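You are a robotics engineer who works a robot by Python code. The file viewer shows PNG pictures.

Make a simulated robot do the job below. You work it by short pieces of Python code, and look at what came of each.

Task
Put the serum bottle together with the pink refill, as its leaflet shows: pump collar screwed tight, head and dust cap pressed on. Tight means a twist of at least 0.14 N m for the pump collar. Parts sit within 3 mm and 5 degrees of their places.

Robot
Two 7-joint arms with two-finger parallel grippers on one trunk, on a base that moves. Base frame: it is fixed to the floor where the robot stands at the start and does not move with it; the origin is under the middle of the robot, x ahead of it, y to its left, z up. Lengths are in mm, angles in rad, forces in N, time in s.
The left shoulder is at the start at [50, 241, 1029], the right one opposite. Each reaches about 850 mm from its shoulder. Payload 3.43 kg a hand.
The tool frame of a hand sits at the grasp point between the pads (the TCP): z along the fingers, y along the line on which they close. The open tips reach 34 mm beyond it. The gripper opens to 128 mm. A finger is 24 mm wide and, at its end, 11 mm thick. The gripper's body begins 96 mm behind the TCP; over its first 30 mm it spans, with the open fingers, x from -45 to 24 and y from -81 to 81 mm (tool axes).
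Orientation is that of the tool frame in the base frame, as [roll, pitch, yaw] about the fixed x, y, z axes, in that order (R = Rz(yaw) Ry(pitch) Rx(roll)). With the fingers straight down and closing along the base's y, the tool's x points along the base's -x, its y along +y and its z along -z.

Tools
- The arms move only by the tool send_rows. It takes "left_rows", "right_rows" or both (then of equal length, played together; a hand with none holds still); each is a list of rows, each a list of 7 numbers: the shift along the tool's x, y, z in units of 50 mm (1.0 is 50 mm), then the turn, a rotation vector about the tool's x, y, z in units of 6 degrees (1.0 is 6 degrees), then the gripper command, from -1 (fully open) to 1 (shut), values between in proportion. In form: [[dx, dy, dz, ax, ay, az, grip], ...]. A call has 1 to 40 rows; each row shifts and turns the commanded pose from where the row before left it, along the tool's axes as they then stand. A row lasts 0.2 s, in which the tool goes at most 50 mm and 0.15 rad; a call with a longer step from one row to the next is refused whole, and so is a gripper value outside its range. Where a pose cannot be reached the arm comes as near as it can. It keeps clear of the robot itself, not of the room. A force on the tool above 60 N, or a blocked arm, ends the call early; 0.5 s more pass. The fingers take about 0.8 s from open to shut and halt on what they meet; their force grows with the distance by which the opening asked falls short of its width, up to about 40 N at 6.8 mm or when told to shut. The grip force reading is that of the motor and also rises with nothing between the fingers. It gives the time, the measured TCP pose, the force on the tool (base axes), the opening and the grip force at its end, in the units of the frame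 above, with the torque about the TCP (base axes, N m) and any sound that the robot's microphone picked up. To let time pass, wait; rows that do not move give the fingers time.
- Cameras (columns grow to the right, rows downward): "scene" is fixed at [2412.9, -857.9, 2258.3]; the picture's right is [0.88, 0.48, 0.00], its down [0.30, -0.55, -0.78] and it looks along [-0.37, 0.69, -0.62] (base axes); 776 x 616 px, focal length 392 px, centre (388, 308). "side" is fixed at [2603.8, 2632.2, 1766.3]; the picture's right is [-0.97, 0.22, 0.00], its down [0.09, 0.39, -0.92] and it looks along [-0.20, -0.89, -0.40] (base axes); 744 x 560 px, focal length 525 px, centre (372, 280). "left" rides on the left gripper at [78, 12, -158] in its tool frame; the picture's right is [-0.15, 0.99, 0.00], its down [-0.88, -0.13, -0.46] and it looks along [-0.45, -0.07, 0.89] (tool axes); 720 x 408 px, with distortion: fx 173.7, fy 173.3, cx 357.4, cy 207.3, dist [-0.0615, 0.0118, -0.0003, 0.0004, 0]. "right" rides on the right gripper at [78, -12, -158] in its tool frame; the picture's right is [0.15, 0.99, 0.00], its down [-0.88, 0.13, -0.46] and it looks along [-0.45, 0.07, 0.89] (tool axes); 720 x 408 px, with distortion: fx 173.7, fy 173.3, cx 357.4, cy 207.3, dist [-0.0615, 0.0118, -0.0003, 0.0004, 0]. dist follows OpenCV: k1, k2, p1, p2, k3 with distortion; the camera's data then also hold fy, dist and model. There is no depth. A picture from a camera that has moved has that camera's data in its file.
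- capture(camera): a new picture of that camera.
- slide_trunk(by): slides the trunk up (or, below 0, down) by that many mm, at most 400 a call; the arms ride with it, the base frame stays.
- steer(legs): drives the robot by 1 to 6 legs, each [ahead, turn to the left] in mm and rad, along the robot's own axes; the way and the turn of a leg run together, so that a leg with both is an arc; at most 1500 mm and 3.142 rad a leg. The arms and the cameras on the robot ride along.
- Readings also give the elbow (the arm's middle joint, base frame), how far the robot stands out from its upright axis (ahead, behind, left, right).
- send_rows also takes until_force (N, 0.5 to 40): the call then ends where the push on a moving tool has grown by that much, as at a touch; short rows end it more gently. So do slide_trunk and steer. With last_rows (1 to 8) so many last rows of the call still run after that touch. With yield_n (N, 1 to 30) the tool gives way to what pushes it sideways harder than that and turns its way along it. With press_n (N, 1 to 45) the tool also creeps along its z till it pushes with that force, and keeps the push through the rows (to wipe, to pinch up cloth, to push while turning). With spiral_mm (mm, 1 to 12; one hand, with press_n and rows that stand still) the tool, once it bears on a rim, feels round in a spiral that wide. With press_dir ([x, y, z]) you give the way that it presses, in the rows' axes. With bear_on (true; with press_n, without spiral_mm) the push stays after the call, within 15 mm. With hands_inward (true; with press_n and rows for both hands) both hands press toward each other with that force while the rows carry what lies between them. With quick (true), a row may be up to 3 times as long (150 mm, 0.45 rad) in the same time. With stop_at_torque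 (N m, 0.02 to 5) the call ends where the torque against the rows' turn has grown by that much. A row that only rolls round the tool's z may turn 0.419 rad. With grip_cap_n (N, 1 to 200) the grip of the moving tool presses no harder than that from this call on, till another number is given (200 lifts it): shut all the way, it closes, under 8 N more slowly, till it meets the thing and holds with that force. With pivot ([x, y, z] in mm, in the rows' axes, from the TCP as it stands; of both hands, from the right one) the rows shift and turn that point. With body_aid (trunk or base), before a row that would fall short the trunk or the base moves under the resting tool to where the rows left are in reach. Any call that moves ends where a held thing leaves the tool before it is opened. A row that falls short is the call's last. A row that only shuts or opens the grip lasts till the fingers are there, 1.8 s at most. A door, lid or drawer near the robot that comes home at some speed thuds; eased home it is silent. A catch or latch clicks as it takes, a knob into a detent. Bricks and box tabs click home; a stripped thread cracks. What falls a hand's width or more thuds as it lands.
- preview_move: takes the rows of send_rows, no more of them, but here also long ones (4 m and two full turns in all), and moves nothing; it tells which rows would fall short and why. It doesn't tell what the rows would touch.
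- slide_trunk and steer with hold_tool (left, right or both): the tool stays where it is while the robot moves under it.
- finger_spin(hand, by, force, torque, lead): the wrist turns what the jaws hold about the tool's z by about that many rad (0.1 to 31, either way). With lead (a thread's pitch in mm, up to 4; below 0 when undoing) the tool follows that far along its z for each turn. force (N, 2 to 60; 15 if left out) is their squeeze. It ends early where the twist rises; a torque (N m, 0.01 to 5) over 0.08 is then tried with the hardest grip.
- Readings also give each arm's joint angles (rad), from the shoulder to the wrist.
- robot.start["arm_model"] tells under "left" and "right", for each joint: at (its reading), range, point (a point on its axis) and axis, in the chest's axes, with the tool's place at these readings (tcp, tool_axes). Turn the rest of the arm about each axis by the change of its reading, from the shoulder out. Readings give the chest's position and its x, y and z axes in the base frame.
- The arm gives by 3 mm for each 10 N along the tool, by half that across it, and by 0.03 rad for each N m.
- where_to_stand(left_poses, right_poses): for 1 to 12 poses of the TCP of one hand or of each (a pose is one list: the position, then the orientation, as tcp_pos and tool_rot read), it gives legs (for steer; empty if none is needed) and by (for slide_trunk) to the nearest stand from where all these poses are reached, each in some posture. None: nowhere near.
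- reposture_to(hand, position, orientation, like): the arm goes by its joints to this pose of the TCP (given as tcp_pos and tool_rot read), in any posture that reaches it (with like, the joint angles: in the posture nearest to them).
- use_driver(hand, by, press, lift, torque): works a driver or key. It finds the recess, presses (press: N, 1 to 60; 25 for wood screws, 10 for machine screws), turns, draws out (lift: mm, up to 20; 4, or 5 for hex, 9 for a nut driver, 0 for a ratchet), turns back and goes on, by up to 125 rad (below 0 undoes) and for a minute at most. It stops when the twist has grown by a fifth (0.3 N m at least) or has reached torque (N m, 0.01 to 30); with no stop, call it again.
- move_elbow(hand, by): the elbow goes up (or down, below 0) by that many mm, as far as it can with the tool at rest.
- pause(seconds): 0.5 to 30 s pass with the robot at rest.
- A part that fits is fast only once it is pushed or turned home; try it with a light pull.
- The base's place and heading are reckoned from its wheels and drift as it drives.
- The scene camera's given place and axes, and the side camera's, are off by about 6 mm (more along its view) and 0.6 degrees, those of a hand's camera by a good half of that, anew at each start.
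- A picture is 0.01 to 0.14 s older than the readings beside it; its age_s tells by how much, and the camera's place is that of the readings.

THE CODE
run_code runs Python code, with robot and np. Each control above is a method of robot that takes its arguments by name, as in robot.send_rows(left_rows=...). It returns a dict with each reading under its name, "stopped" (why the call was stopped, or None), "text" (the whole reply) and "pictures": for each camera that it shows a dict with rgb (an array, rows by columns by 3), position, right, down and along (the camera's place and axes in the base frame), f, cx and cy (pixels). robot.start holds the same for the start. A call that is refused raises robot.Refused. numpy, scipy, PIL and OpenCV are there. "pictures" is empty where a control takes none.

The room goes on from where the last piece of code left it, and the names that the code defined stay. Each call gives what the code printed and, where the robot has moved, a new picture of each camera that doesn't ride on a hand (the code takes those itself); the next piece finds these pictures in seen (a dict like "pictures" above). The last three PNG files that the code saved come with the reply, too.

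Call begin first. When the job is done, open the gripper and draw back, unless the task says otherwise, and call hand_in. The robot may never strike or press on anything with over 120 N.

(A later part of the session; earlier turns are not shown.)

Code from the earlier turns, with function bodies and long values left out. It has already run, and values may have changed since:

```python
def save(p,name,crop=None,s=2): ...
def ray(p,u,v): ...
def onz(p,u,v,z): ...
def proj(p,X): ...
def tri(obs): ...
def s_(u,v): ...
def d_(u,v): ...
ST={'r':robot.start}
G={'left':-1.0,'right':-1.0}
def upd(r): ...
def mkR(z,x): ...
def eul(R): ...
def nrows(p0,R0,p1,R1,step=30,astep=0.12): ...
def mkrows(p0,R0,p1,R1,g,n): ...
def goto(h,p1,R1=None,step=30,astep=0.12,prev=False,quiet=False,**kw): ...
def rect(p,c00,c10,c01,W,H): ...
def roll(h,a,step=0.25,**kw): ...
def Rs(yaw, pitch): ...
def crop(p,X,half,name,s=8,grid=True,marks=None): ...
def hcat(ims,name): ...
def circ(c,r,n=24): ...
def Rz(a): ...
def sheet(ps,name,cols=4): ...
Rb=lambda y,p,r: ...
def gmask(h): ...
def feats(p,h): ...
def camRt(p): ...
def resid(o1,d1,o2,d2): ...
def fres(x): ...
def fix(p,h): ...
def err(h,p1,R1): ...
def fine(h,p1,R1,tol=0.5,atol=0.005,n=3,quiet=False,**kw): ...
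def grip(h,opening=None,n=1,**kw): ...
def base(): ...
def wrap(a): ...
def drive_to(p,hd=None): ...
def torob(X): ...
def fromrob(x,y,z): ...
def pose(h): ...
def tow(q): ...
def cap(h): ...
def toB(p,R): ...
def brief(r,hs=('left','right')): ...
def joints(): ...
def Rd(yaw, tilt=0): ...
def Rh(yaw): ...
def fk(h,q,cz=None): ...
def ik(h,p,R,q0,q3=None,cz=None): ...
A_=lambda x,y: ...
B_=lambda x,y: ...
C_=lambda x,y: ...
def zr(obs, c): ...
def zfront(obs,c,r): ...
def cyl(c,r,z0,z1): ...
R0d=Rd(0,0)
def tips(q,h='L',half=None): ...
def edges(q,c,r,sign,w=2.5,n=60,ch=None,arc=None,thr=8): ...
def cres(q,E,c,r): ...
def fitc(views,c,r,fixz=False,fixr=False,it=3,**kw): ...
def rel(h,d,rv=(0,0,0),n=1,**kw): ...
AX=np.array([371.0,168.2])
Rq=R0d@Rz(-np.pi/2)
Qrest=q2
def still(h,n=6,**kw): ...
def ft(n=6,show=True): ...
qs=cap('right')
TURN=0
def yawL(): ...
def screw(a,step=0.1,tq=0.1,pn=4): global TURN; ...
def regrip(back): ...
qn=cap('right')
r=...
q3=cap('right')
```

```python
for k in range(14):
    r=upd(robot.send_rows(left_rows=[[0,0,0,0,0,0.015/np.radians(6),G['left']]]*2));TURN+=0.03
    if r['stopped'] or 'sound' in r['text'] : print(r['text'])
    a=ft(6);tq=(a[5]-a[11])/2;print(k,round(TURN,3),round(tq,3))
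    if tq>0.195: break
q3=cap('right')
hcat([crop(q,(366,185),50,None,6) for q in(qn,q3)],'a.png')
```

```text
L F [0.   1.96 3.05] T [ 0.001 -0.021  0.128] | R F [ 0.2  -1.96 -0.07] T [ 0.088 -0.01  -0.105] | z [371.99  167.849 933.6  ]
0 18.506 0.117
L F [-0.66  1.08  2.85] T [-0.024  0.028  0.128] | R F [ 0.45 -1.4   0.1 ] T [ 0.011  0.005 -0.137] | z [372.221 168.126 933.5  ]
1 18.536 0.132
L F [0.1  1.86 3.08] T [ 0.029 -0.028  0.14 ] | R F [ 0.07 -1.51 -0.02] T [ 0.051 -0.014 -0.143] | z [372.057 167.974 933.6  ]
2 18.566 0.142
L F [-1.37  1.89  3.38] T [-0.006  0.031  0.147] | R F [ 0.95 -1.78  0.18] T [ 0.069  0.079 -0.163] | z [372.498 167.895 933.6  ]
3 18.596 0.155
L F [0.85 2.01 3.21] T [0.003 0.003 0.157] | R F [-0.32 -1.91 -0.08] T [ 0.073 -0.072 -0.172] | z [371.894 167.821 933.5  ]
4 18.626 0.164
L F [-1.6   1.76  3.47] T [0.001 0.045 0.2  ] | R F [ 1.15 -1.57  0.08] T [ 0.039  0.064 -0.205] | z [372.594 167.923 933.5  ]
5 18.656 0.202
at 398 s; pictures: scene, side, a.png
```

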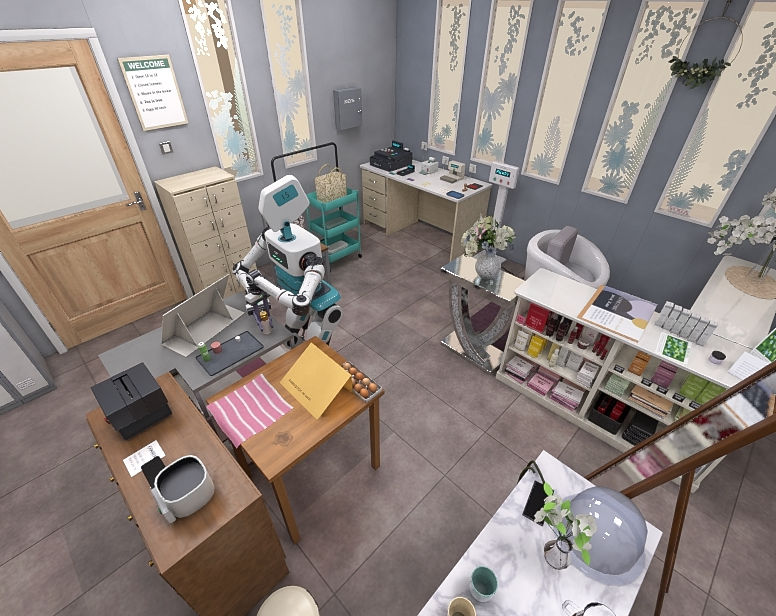

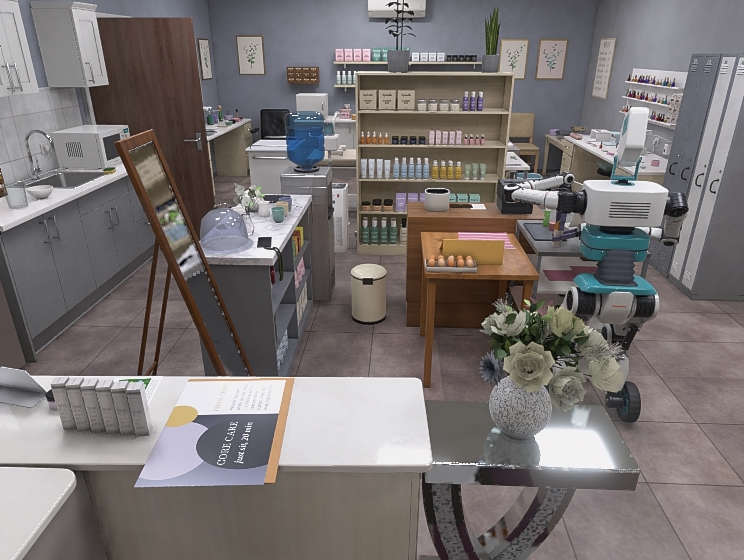

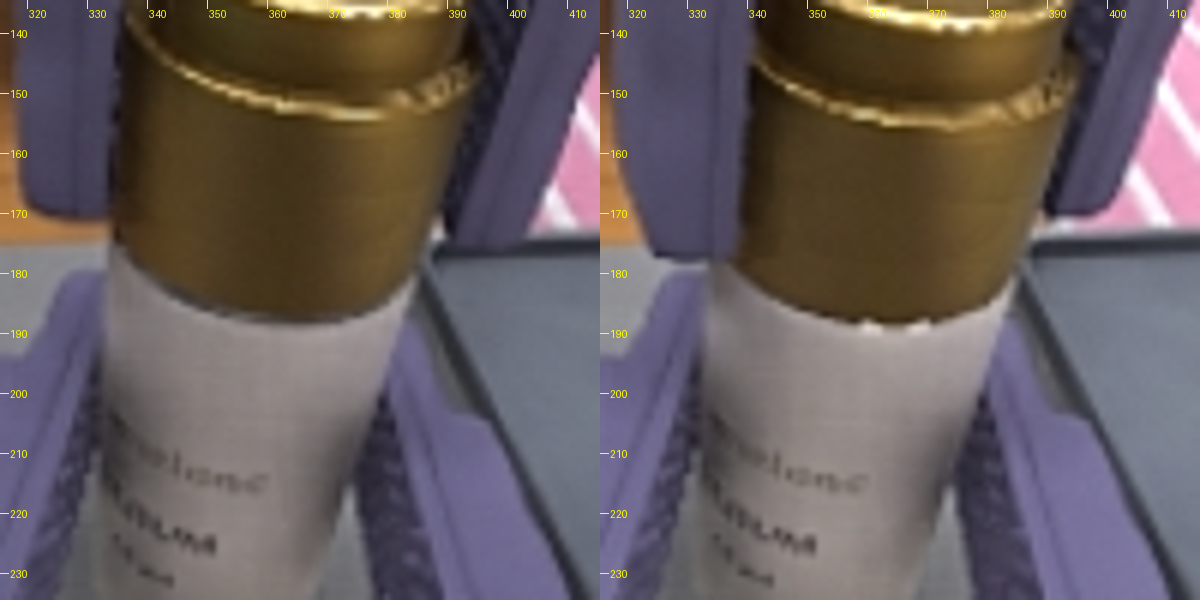

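```python
a=ft(12)
grip('left',58)
r=rel('left',[0,0,55],n=6);brief(r,('left',))
p,R=pose('left')
yl=yawL();print(yl)
roll('left',-wrap(np.pi-yl) if wrap(np.pi-yl)>0 else -(wrap(np.pi-yl)+2*np.pi),step=0.25)
a0=ft(4)
qa=cap('left');qr=cap('right');QS=qr
zb=896
mk=np.r_[circ([*AX,zb],22.6),circ([*AX,zb+30],22.6),circ([*AX,zb+41],18.8),circ([*AX,zb+55],3.7,12)]
crop(qr,(368,140),55,'a.png',9,marks=mk);crop(qa,[*AX,940],30,'b.png',12,marks=mk)
```

```text
L F [-1.69  1.72  3.52] T [0.012 0.038 0.19 ] | R F [ 1.39 -1.68  0.06] T [ 0.034  0.044 -0.202] | z [372.594 167.923 933.5  ]
left p [372.3 168.2 933.6] z [-0.003  0.003 -1.   ] x [-0.16  0.99  0.  ] F [ 0.6 -1.1 -0.1] T [-0.01 -0.02  0.02] open 57.9 gf 0.1
   {'stopped': None, 'clock': 405.4, "left joints allow a turn about the tool's z of": [2.793, -2.967]}
left p [371.6 169.  988.5] z [-0.001  0.003 -1.   ] x [-0.15  0.99  0.  ] F [-0.3  0.6  0.2] T [ 0.02  0.01 -0.01] open 57.9 gf 0.1
   {'stopped': None, 'clock': 407.0, "left joints allow a turn about the tool's z of": [2.967, -3.142]}
1.7210000000000003
left p [371.7 166.9 988.8] z [-0.003  0.002 -1.   ] x [-1.  0.  0.] F [-0.9 -0.3  0.6] T [ 0.03 -0.04 -0.02] open 57.9 gf 0.0
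   {'stopped': None, 'clock': 408.6, "left joints allow a turn about the tool's z of": [4.363, -1.745]}
L F [-0.1  -0.03  0.06] T [ 0.006 -0.011  0.003] | R F [-0.24  0.13  0.16] T [-0.034  0.     0.   ] | z [371.709 167.036 988.8  ]
a.png origin 313 85 scale 9
b.png origin 326 158 scale 12
at 411 s; pictures: scene, side, a.png, b.png
```

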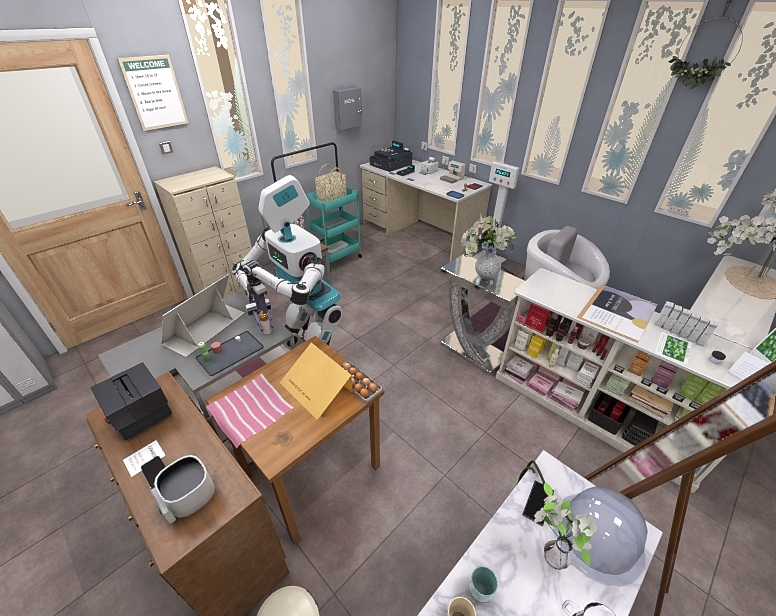

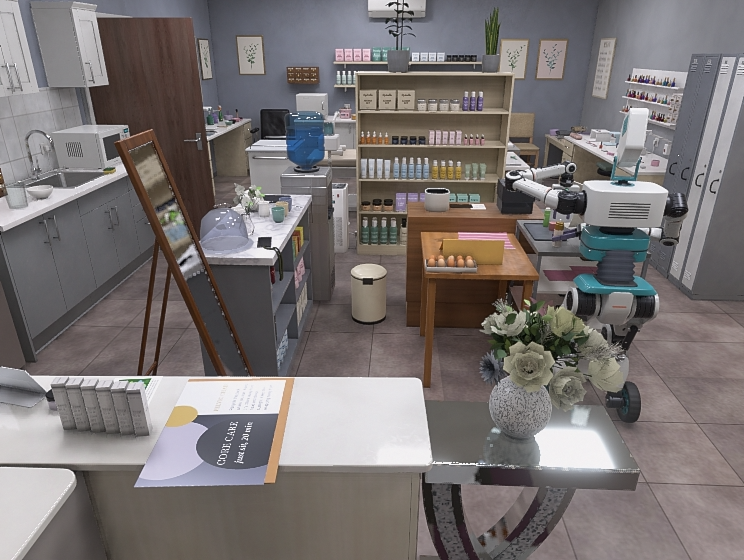

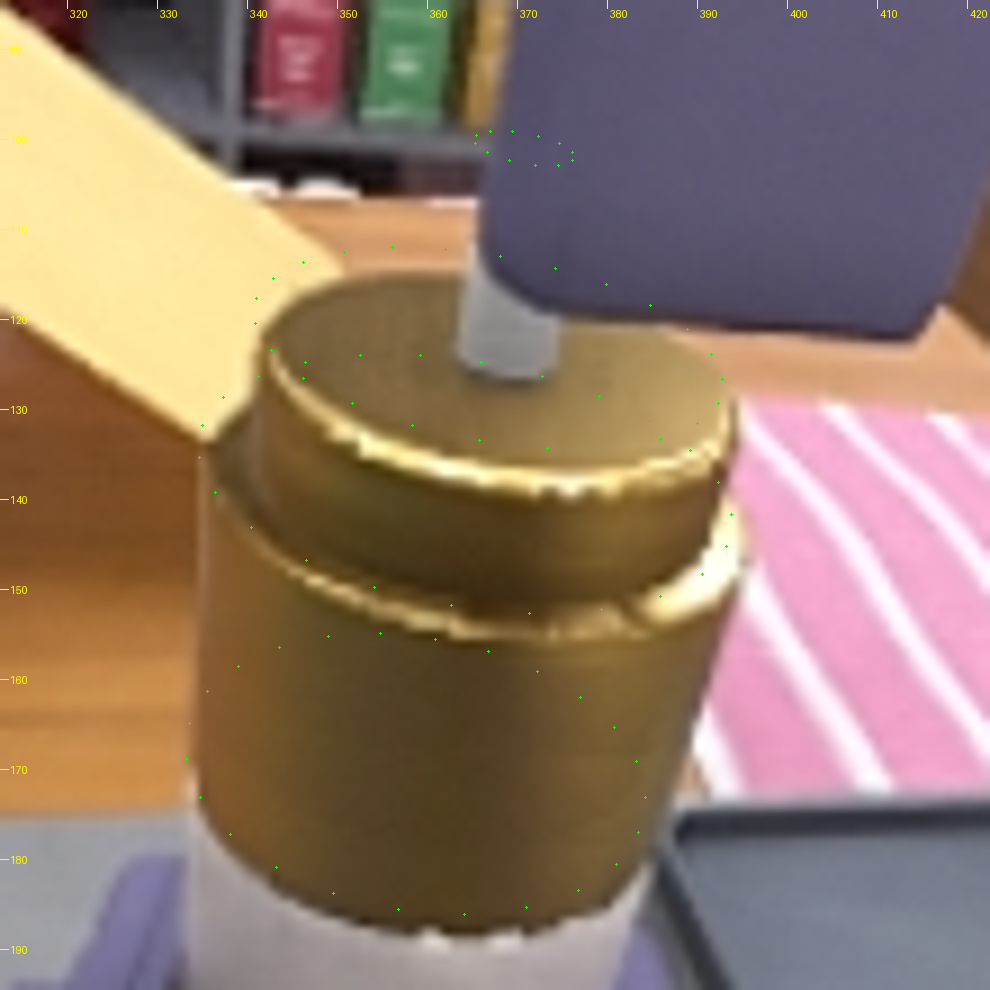

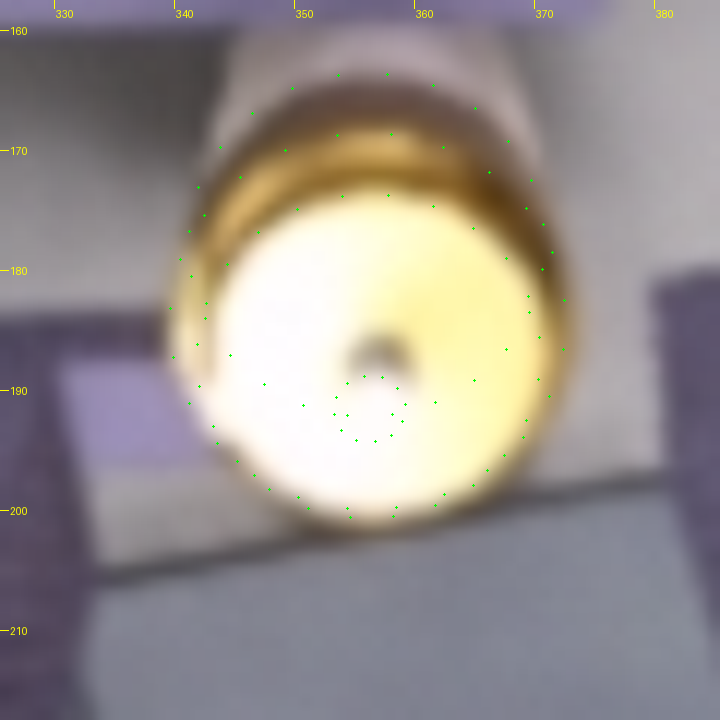

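```python
AX=np.array([372.2,168.3])
r=rel('left',[0,0,25],n=3)
goto('left',[500,150,1010],R0d,step=25)
grip('left',42)
hd_=np.array([525.8,130.8,826.])
goto('left',[hd_[0],hd_[1],930],R0d,step=20)
goto('left',[hd_[0],hd_[1],875],R0d,step=15);joints()
q2=cap('left');q3=cap('right')
print(fitc([(q2,{})],hd_,11.7,fixz=True,sign=-1))
mk=np.r_[circ(hd_,11.7),circ([hd_[0],hd_[1],803.5],11.7)]
hcat([crop(q2,hd_,36,None,8,marks=np.r_[mk,tips(q2)]),crop(q3,hd_,36,None,8,marks=np.r_[mk,tips(q3)])],'a.png')
```

```text
left p [ 498.7  150.1 1009.8] z [ 0.001  0.003 -1.   ] x [-1. -0. -0.] F [ 0.7 -0.7 -0.1] T [ 0.02  0.02 -0.03] open 57.9 gf 0.0
   {'stopped': None, 'clock': 413.4, "left joints allow a turn about the tool's z of": [4.014, -1.92]}
left p [ 499.7  149.3 1009.7] z [ 0.003  0.003 -1.   ] x [-1. -0. -0.] F [ 1.1  0.  -0.8] T [-0.01 -0.    0.  ] open 41.7 gf 0.0
   {'stopped': None, 'clock': 414.4, "left joints allow a turn about the tool's z of": [4.014, -1.92]}
left p [528.5 131.2 931.5] z [-0.     0.001 -1.   ] x [-1. -0.  0.] F [-0.4 -0.2 -0.7] T [0.   0.03 0.02] open 41.7 gf 0.1
   {'stopped': None, 'clock': 415.8, "left joints allow a turn about the tool's z of": [3.84, -2.094]}
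left p [522.8 131.6 874.9] z [-0.005 -0.004 -1.   ] x [-1. -0.  0.] F [ 0.4 -0.2  0.5] T [-0.04 -0.01 -0.03] open 41.7 gf 0.1
   {'stopped': None, 'clock': 416.9, "left joints allow a turn about the tool's z of": [3.84, -1.92]}
left [1.545, 0.48, -1.583, 1.443, 1.557, -1.543, 0.965] elbow [ 338.318  367.28  1121.5  ]
right [0.745, 0.398, -1.346, 1.932, -2.426, 0.478, 0.11] elbow [ 257.681 -343.579  915.5  ]
chest [   1.894    1.706 1128.   ] [1012.7, 663.6, -1.858]
(array([524.876, 130.598, 826.   ,  12.056]), 0.11, [60])
at 417 s; pictures: scene, side, a.png
```

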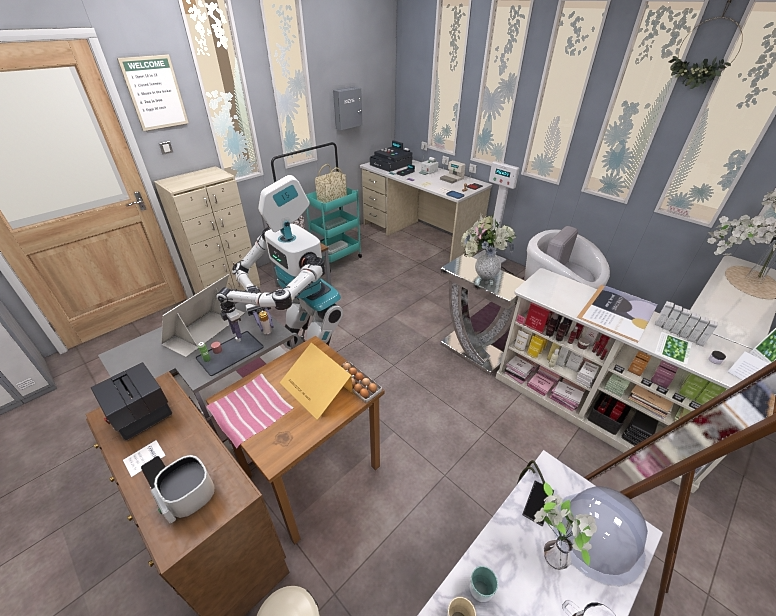

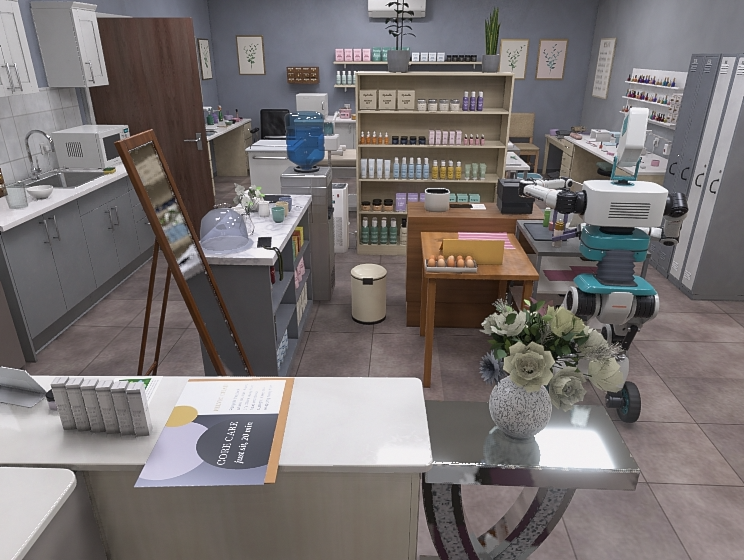

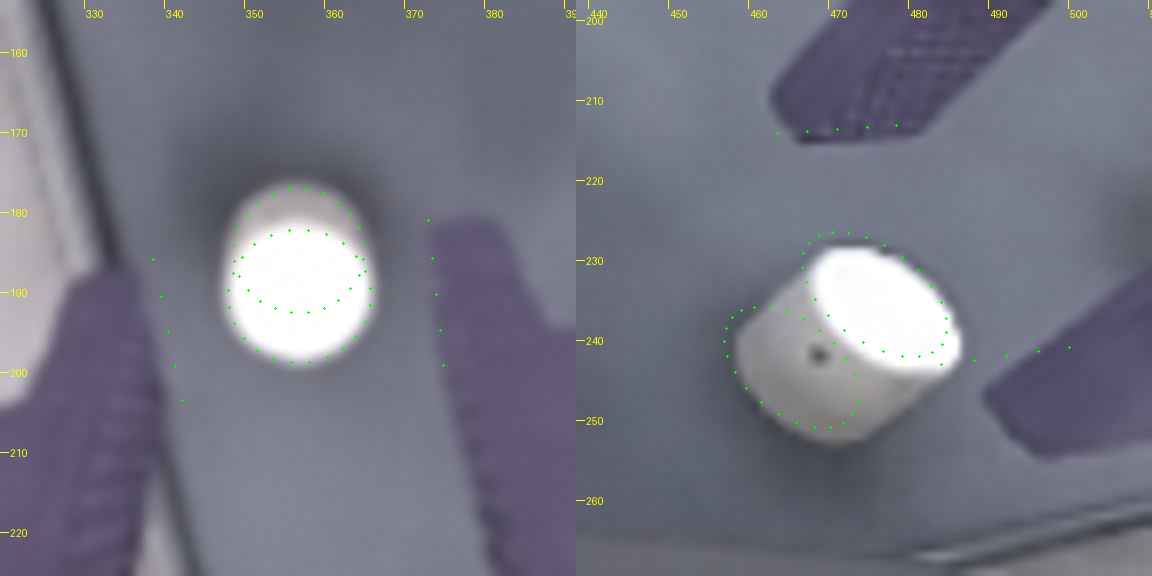

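```python
grip('left',35)
r=rel('left',[2.0,-0.8,851-875],rv=[0.002,-0.002,0],n=10,until_force=3);brief(r,('left',))
grip('left',None,grip_cap_n=8)
qa=cap('left')
grip('left',33)
roll('left',-np.pi/2,step=0.2)
r=rel('left',[0,0,-5.5],n=4,until_force=3);brief(r,('left',))
qb=cap('left')
grip('left',None,grip_cap_n=20)
qc=cap('left');GH=pose('left');qd=cap('right')
ims=[]
for q in(qa,qb,qc):
    p,R=q['L'];cc=p+R[:,2]*(p[2]-826);ims.append(crop(q,cc,20,None,9,marks=circ(cc,12)))
    f=fitc([(q,{})],cc,12,fixz=True,sign=-1);print(f,R.T@(f[0][:3]-p))
hcat(ims+[crop(qd,hd_,25,None,7)],'a.png')
```

```text
left p [522.7 131.4 874.7] z [-0.005 -0.004 -1.   ] x [-1. -0.  0.] F [-0.6 -0.4  0.8] T [-0.02  0.03 -0.01] open 37.0 gf 0.1
   {'stopped': None, 'clock': 417.7, "left joints allow a turn about the tool's z of": [3.84, -1.92]}
left p [525.6 128.6 850. ] z [-0.005 -0.004 -1.   ] x [-1. -0.  0.] F [-0.  -0.3 -0.1] T [-0.02 -0.02  0.  ] open 34.9 gf 0.1
   {'stopped': None, 'clock': 420.0, "left joints allow a turn about the tool's z of": [3.84, -2.094]}
left p [525.3 128.8 849.9] z [ 0.001 -0.002 -1.   ] x [-1. -0. -0.] F [-0.1 -0.2 -0.8] T [-0.01  0.01  0.  ] open 22.6 gf 9.8
   {'stopped': None, 'clock': 421.8, "left joints allow a turn about the tool's z of": [3.84, -2.094]}
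left p [525.3 128.9 849.9] z [ 0.001 -0.002 -1.   ] x [-1. -0. -0.] F [ 0.2 -0.   0.1] T [-0.01 -0.01 -0.01] open 33.0 gf 0.1
   {'stopped': None, 'clock': 422.6, "left joints allow a turn about the tool's z of": [3.84, -2.094]}
left p [525.5 129.  849.8] z [ 0.005 -0.004 -1.   ] x [ 0. -1.  0.] F [-0.3  0.5 -0.7] T [ 0.02 -0.04  0.02] open 33.0 gf 0.0
   {'stopped': None, 'clock': 424.6, "left joints allow a turn about the tool's z of": [5.411, -0.524]}
left p [524.9 129.5 845.4] z [ 0.005 -0.003 -1.   ] x [-0. -1.  0.] F [-0.7  0.4  0.7] T [0. 0. 0.] open 33.0 gf 0.1
   {'stopped': None, 'clock': 425.8, "left joints allow a turn about the tool's z of": [5.411, -0.524]}
left p [524.9 129.5 845.2] z [ 0.005 -0.003 -1.   ] x [-0. -1.  0.] F [-0.4 -0.2  0. ] T [ 0.02 -0.03 -0.02] open 22.7 gf 17.3
   {'stopped': None, 'clock': 426.7, "left joints allow a turn about the tool's z of": [5.411, -0.524]}
(array([524.86 , 128.701, 826.   ,  11.891]), 0.3, [60]) [ 0.5   -0.048 23.9  ]
(array([526.017, 129.163, 826.   ,  11.838]), 0.15, [60]) [ 0.277 -1.01  19.405]
(array([525.581, 129.201, 826.   ,  11.741]), 0.29, [60]) [ 0.24  -0.576 19.203]
at 427 s; pictures: scene, side, a.png
```

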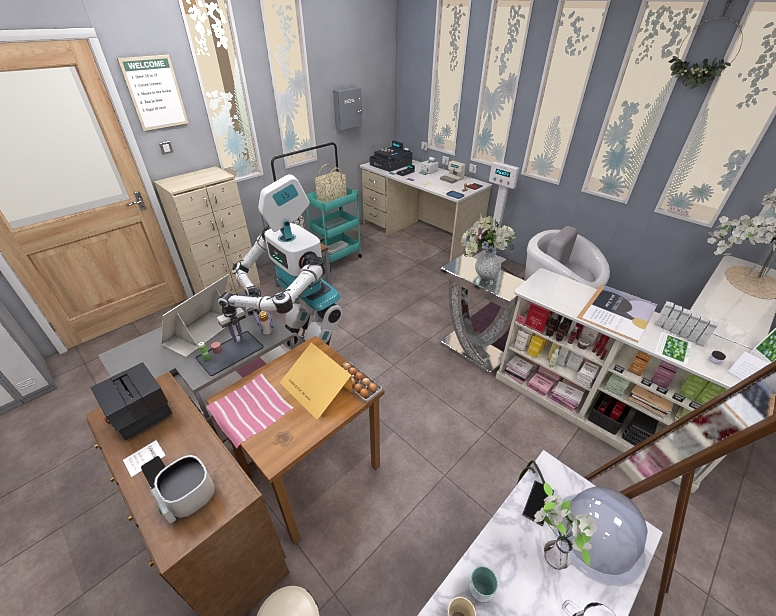

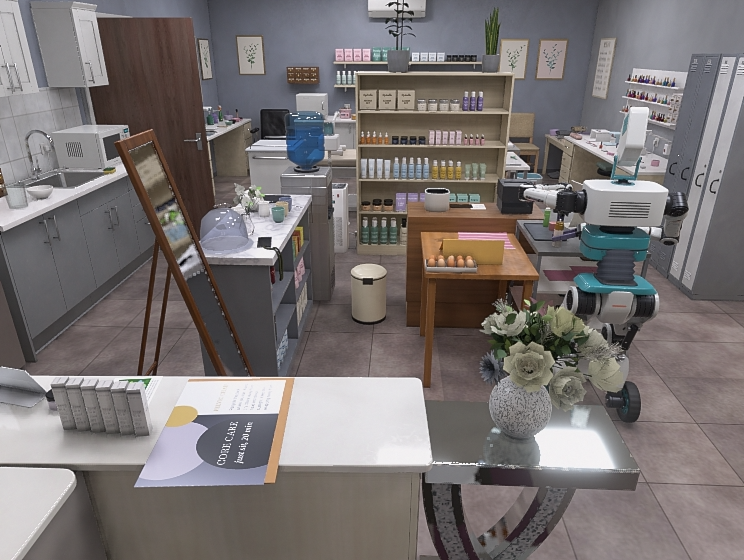

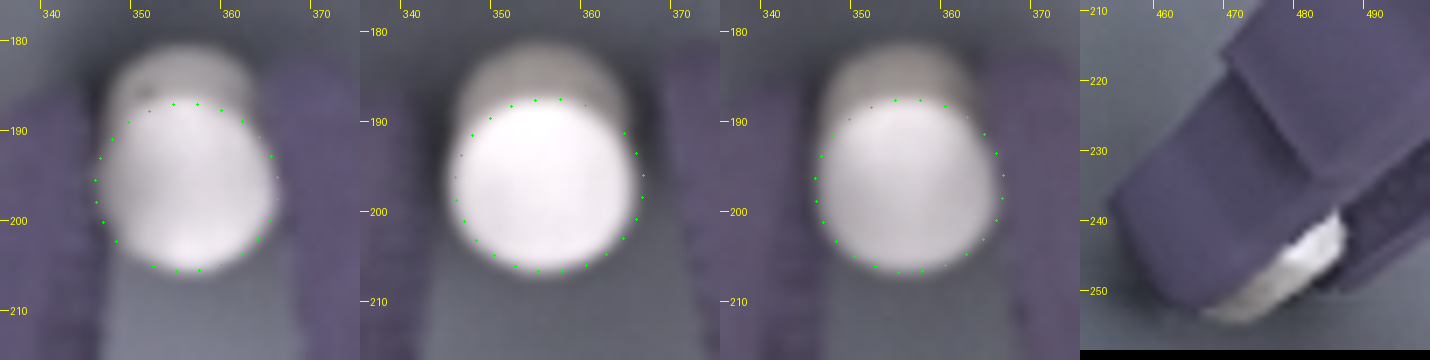

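```python
r=rel('left',[0,0,30],n=5)
goto('left',[520,135,1020],Rq,step=25)
goto('left',[AX[0],AX[1],1020],Rq,step=20)
rel('left',[0,0,0],n=2)
goto('left',[AX[0],AX[1],997],Rq,step=5)
rel('left',[0,0,0],n=2);brief(ST['r'],('left',))
def capR():
    q=cap('right')
    for k in('position','right','down','along'): q[k]=Qrest[k]
    return q
qa=cap('left');qr=capR()
roll('left',np.pi/2,step=0.2);rel('left',[0,0,0],n=2)
qb=cap('left');qr2=capR()
hcat([crop(q,(372,105),42,None,8) for q in(qr,qr2)],'a.png')
hcat([crop(q,(356,190),25,None,12) for q in(qa,qb)],'b.png')
```

```text
left p [ 522.4  132.8 1020.1] z [-0.012  0.001 -1.   ] x [-0. -1. -0.] F [-0.1 -0.4 -0.6] T [-0.01 -0.    0.  ] open 22.7 gf 16.6
   {'stopped': None, 'clock': 429.6, "left joints allow a turn about the tool's z of": [5.411, -0.524]}
left p [ 371.9  169.9 1019.8] z [ 0.007  0.    -1.   ] x [ 0. -1.  0.] F [-0.4  0.8 -0.7] T [ 0.01 -0.01 -0.01] open 22.7 gf 17.3
   {'stopped': None, 'clock': 431.7, "left joints allow a turn about the tool's z of": [5.934, -0.175]}
left p [372.7 166.6 996.2] z [ 0.005 -0.001 -1.   ] x [-0. -1.  0.] F [ 0.3 -0.  -0.2] T [-0.02  0.01  0.02] open 22.7 gf 17.0
   {'stopped': None, 'clock': 433.4, "left joints allow a turn about the tool's z of": [5.934, -0.175]}
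left p [372.6 166.5 996.6] z [ 0.005 -0.001 -1.   ] x [-0. -1.  0.] F [ 0.  -0.7 -0.2] T [ 0.02 -0.03 -0.02] open 22.7 gf 17.1
   {'stopped': None, 'clock': 433.9, "left joints allow a turn about the tool's z of": [5.934, -0.175]}
left p [372.6 166.4 996. ] z [ 0.004 -0.003 -1.   ] x [-1. -0. -0.] F [ 0.4 -0.1  0.3] T [ 0.   -0.04  0.02] open 22.7 gf 16.6
   {'stopped': None, 'clock': 436.0, "left joints allow a turn about the tool's z of": [4.363, -1.745]}
at 437 s; pictures: scene, side, a.png, b.png
```

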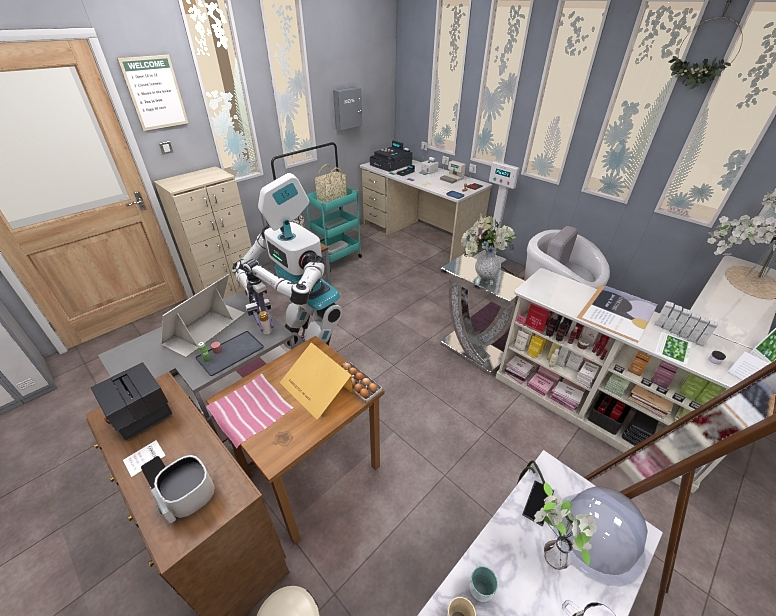

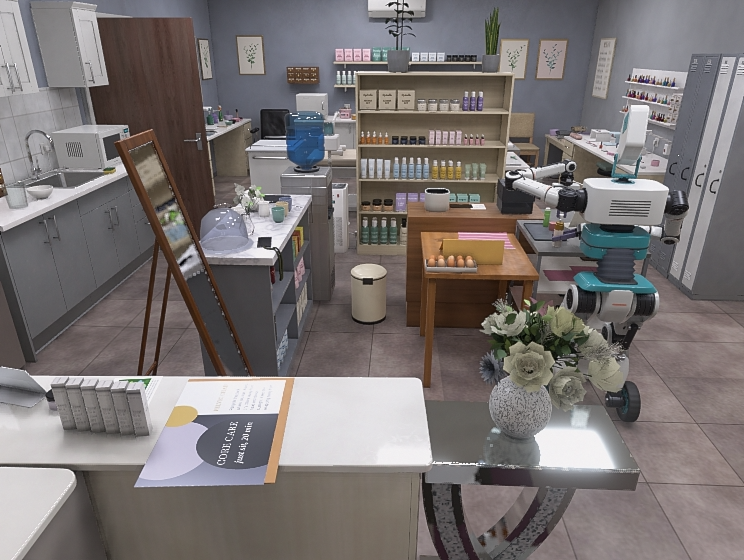

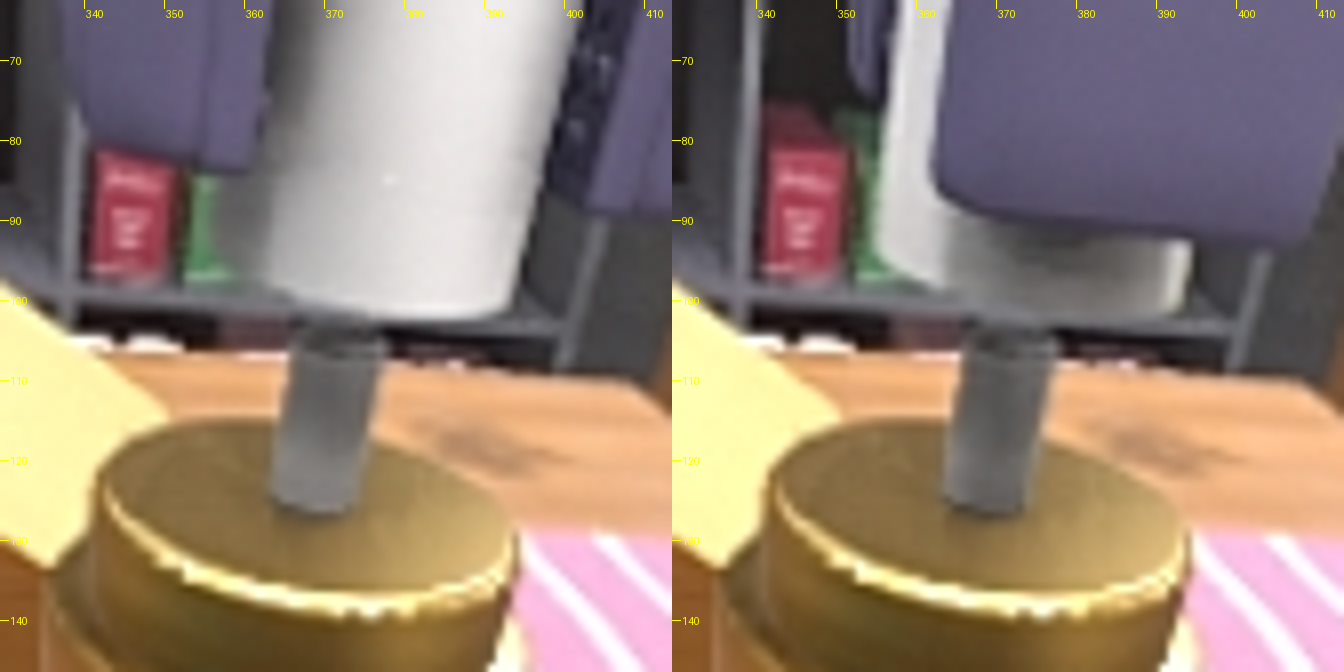

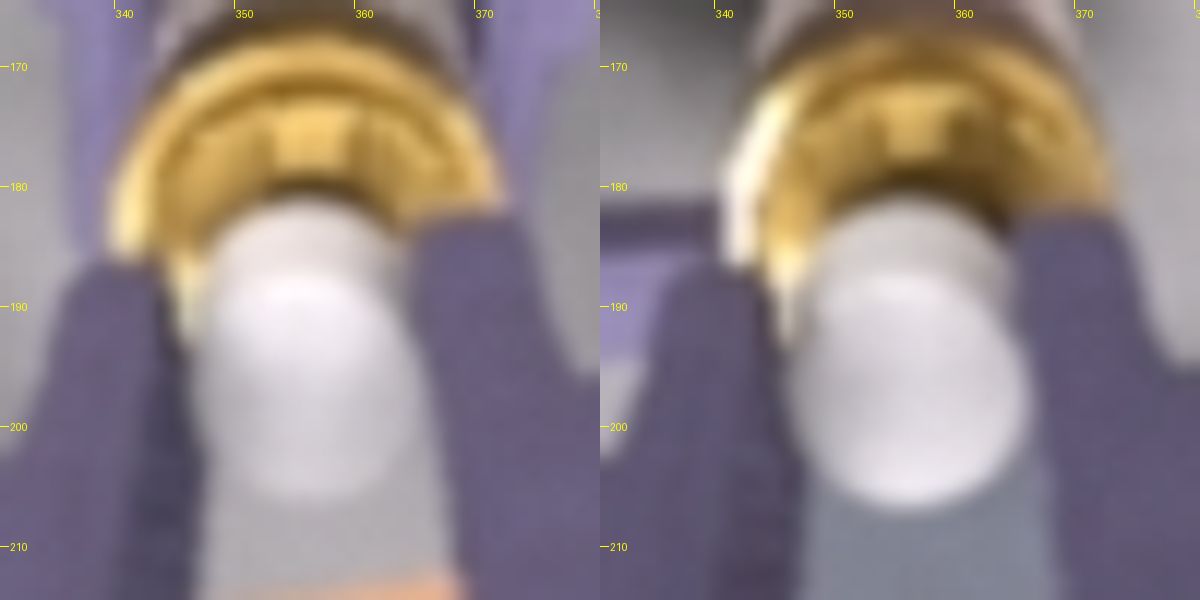

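```python
def upright(q,z0,z1,half=30,s=10,name=None,c=None):
    c=np.array([371.0,168.2]) if c is None else c
    d=c-q['position'][:2];d/=np.linalg.norm(d);l=np.array([d[1],-d[0]])
    im=rect(q,[*(c-half*l),z1],[*(c+half*l),z1],[*(c-half*l),z0],2*half*s+1,int((z1-z0)*s)+1)
    from PIL import ImageDraw
    dr=ImageDraw.Draw(im)
    for z in range(int(np.ceil(z0/5)*5),int(z1)+1,5):
        y=(z1-z)*s;dr.line([0,y,10,y],fill=(255,255,0));dr.text((12,y-5),str(z),fill=(255,255,0))
    for x in range(-half//5*5,half+1,5):
        X=(x+half)*s;dr.line([X,0,X,10],fill=(255,255,0));dr.text((X+2,10),str(x),fill=(255,255,0))
    for y in range(0,im.height,12): dr.line([half*s,y,half*s,y+3],fill=(0,255,0))
    if name: im.save(name)
    return im
r=rel('left',[-0.8,1.4,-1.5],n=2);rel('left',[0,0,0],n=2);brief(ST['r'],('left',))
qb=cap('left');qr2=capR()
hcat([upright(q,915,975,25,12) for q in(qr,qr2)],'a.png')
crop(qb,(356,190),25,'b.png',14)
```

```text
left p [370.6 168.  994.9] z [ 0.003 -0.004 -1.   ] x [-1. -0. -0.] F [ 1.1 -0.4  0.4] T [ 0.   -0.01  0.01] open 22.7 gf 17.3
   {'stopped': None, 'clock': 437.5, "left joints allow a turn about the tool's z of": [4.363, -1.745]}
b.png origin 331 165 scale 14
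at 438 s; pictures: scene, side, a.png, b.png
```

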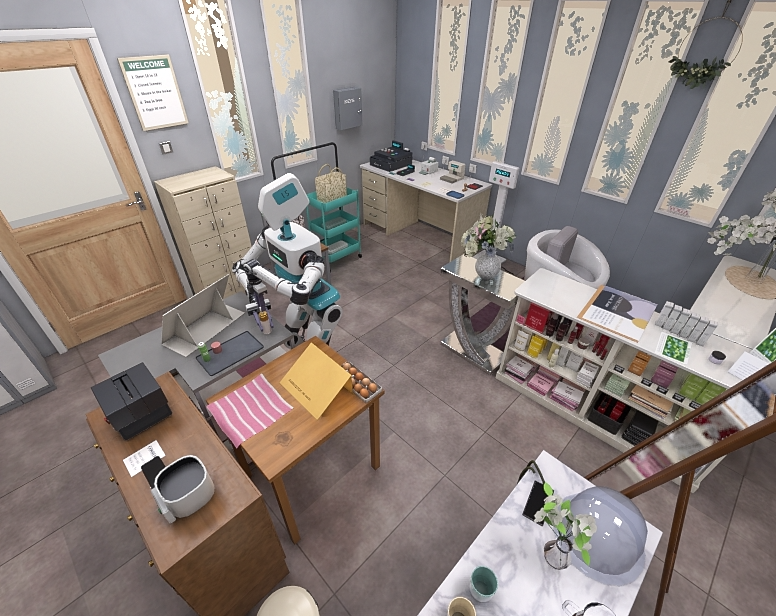

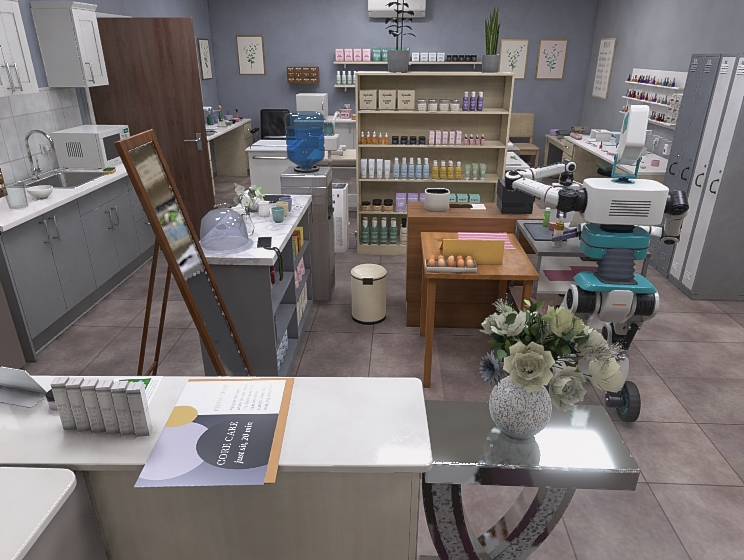

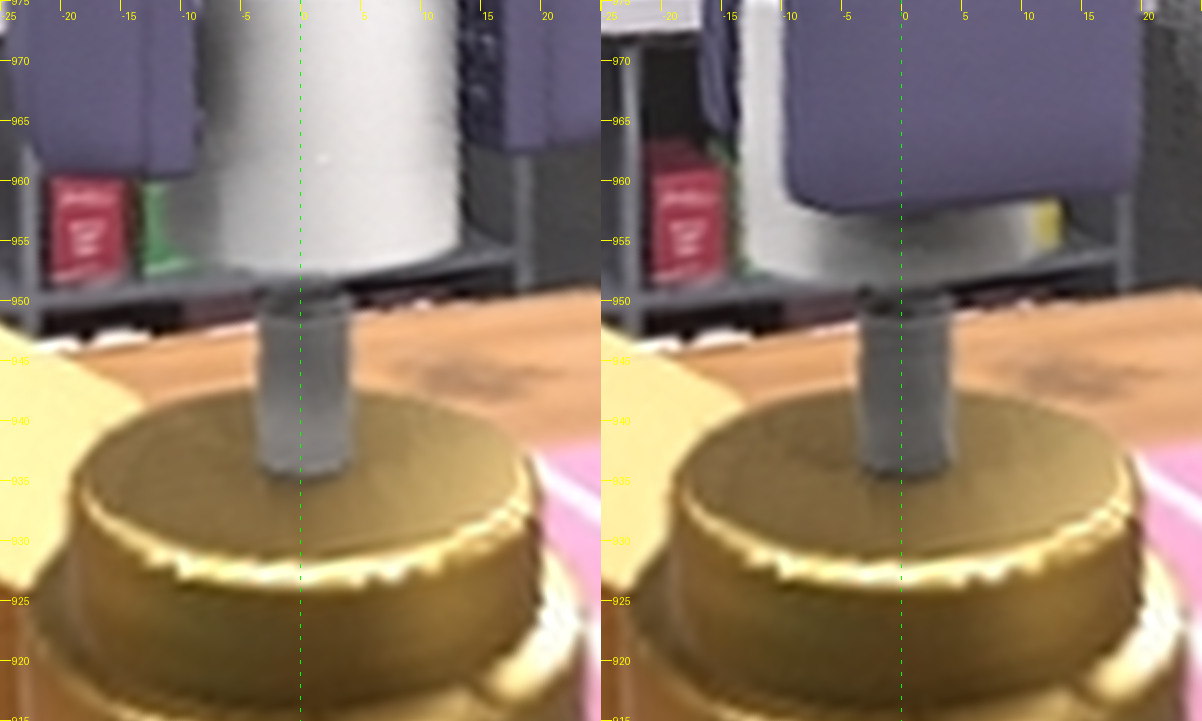

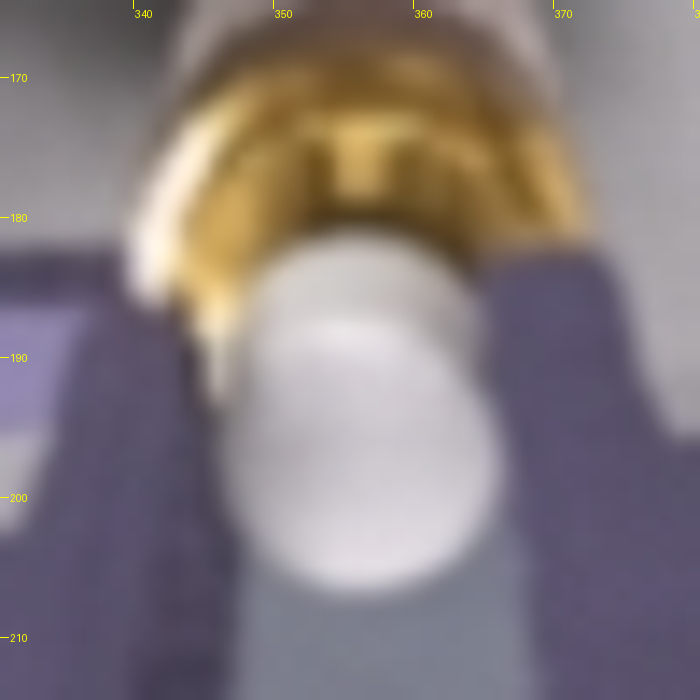

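```python
def prof(q,z0,z1,half=25,s=20):
    c=np.array([371.0,168.2]);d=c-q['position'][:2];d/=np.linalg.norm(d);l=np.array([d[1],-d[0]])
    im=np.asarray(rect(q,[*(c-half*l),z1],[*(c+half*l),z1],[*(c-half*l),z0],2*half*s+1,20)).astype(float).mean(0)
    return np.linspace(-half,half,2*half*s+1),im
def edge(q,z0,z1,x0,w=2.0,half=30):
    x,p=prof(q,z0,z1,half);g=np.linalg.norm(np.gradient(p,axis=0),axis=1);g=np.convolve(g,np.ones(9)/9,'same');m=abs(x-x0)<w
    return round(float(x[m][np.argmax(g[m])]),2)
print('stem',edge(qr2,943,945,-3.6),edge(qr2,943,945,4.3),'head left',edge(qr2,955,958,-13))
for k in range(4):
    e=edge(qr2,955,958,-12.3,2.2);dx=-11.8-e
    print('edge',e,'dx',dx)
    if abs(dx)<0.3: break
    rel('left',[0.6*dx,0,0],n=1);rel('left',[0,0,0],n=2);qr2=capR()
brief(ST['r'],('left',));qb=cap('left')
hcat([upright(qr2,925,975,25,12),crop(qb,(356,190),25,None,12)],'a.png')
```

```text
stem -3.65 4.1 head left -13.25
edge -13.25 dx 1.4499999999999993
edge -12.75 dx 0.9499999999999993
edge -11.95 dx 0.14999999999999858
left p [372.4 168.  995. ] z [ 0.003 -0.005 -1.   ] x [-1. -0. -0.] F [-0.2 -0.6  0.5] T [0.05 0.01 0.01] open 22.7 gf 17.1
   {'stopped': None, 'clock': 439.5, "left joints allow a turn about the tool's z of": [4.363, -1.745]}
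at 440 s; pictures: scene, side, a.png
```

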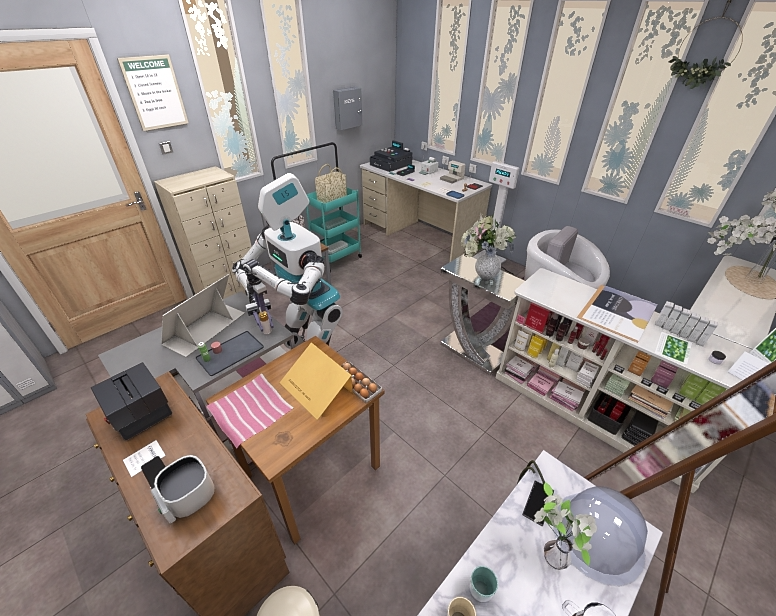

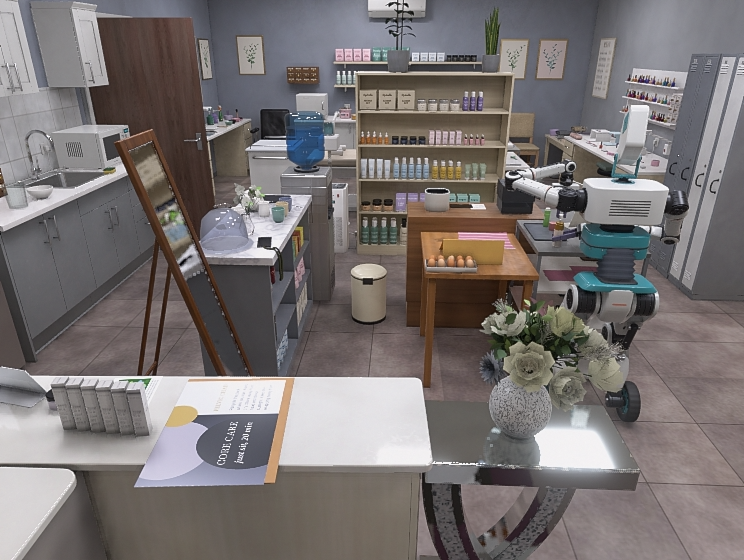

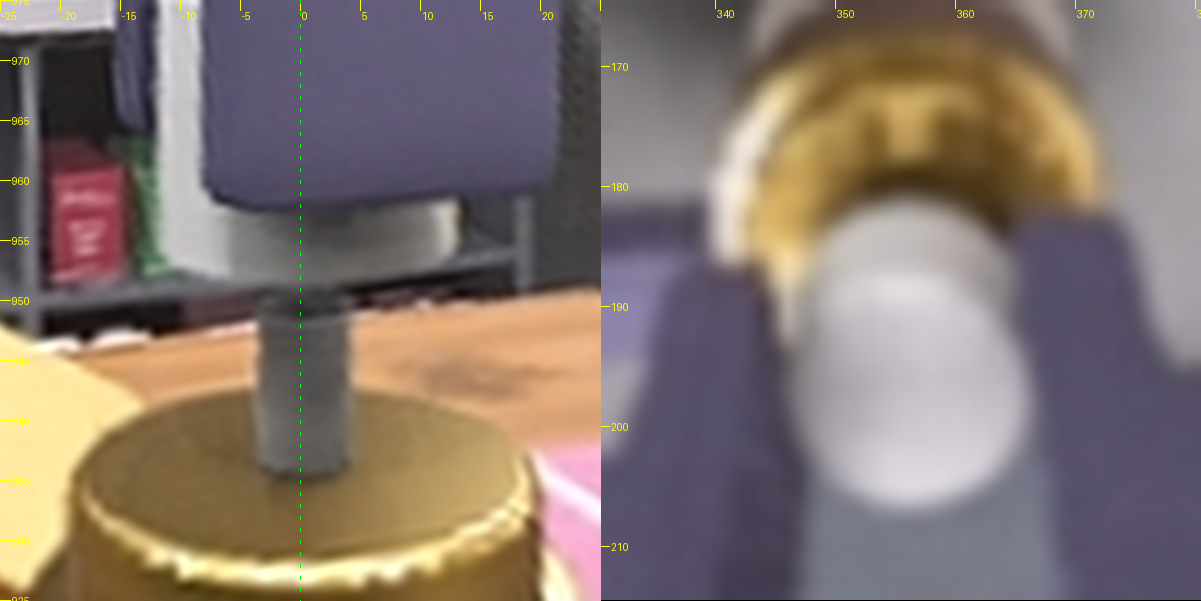

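```python
r=rel('left',[0,0,-18],n=30,until_force=4);brief(r)
a=ft(3);qr2=capR()
upright(qr2,925,975,25,14,'a.png');print(edge(qr2,952,956,-12.3,2.2))
```

```text
left p [372.4 168.4 988.5] z [ 0.003 -0.005 -1.   ] x [-1. -0. -0.] F [-0.3  0.1 -0.4] T [-0.01  0.02  0.  ] open 22.7 gf 16.8
right p [371.4 164.3 855.2] z [ 0.21   0.914 -0.346] x [0.08 0.34 0.94] F [ 0.5 -0.5 -0.7] T [-0.01 -0.02 -0.01] open 45.3 gf 23.6
   {'stopped': "stopped in row 14 (left hand): the force on the tool changed by as much as was asked; the commanded pose now lies on the row's line, as far along as the tool got", 'clock': 442.8, "left joints allow a turn about the tool's z of": [4.363, -1.745], 'stopped in row 14 (left hand)': "the force on the tool changed by as much as was asked; the commanded pose now lies on the row's line, as far along as the tool got"}
L F [ 0.02 -0.02 -0.04] T [-0.003 -0.015  0.003] | R F [-0.14 -0.17 -0.05] T [-0.021 -0.01   0.027] | z [372.26  168.346 988.5  ]
-11.9
at 444 s; pictures: scene, side, a.png
```

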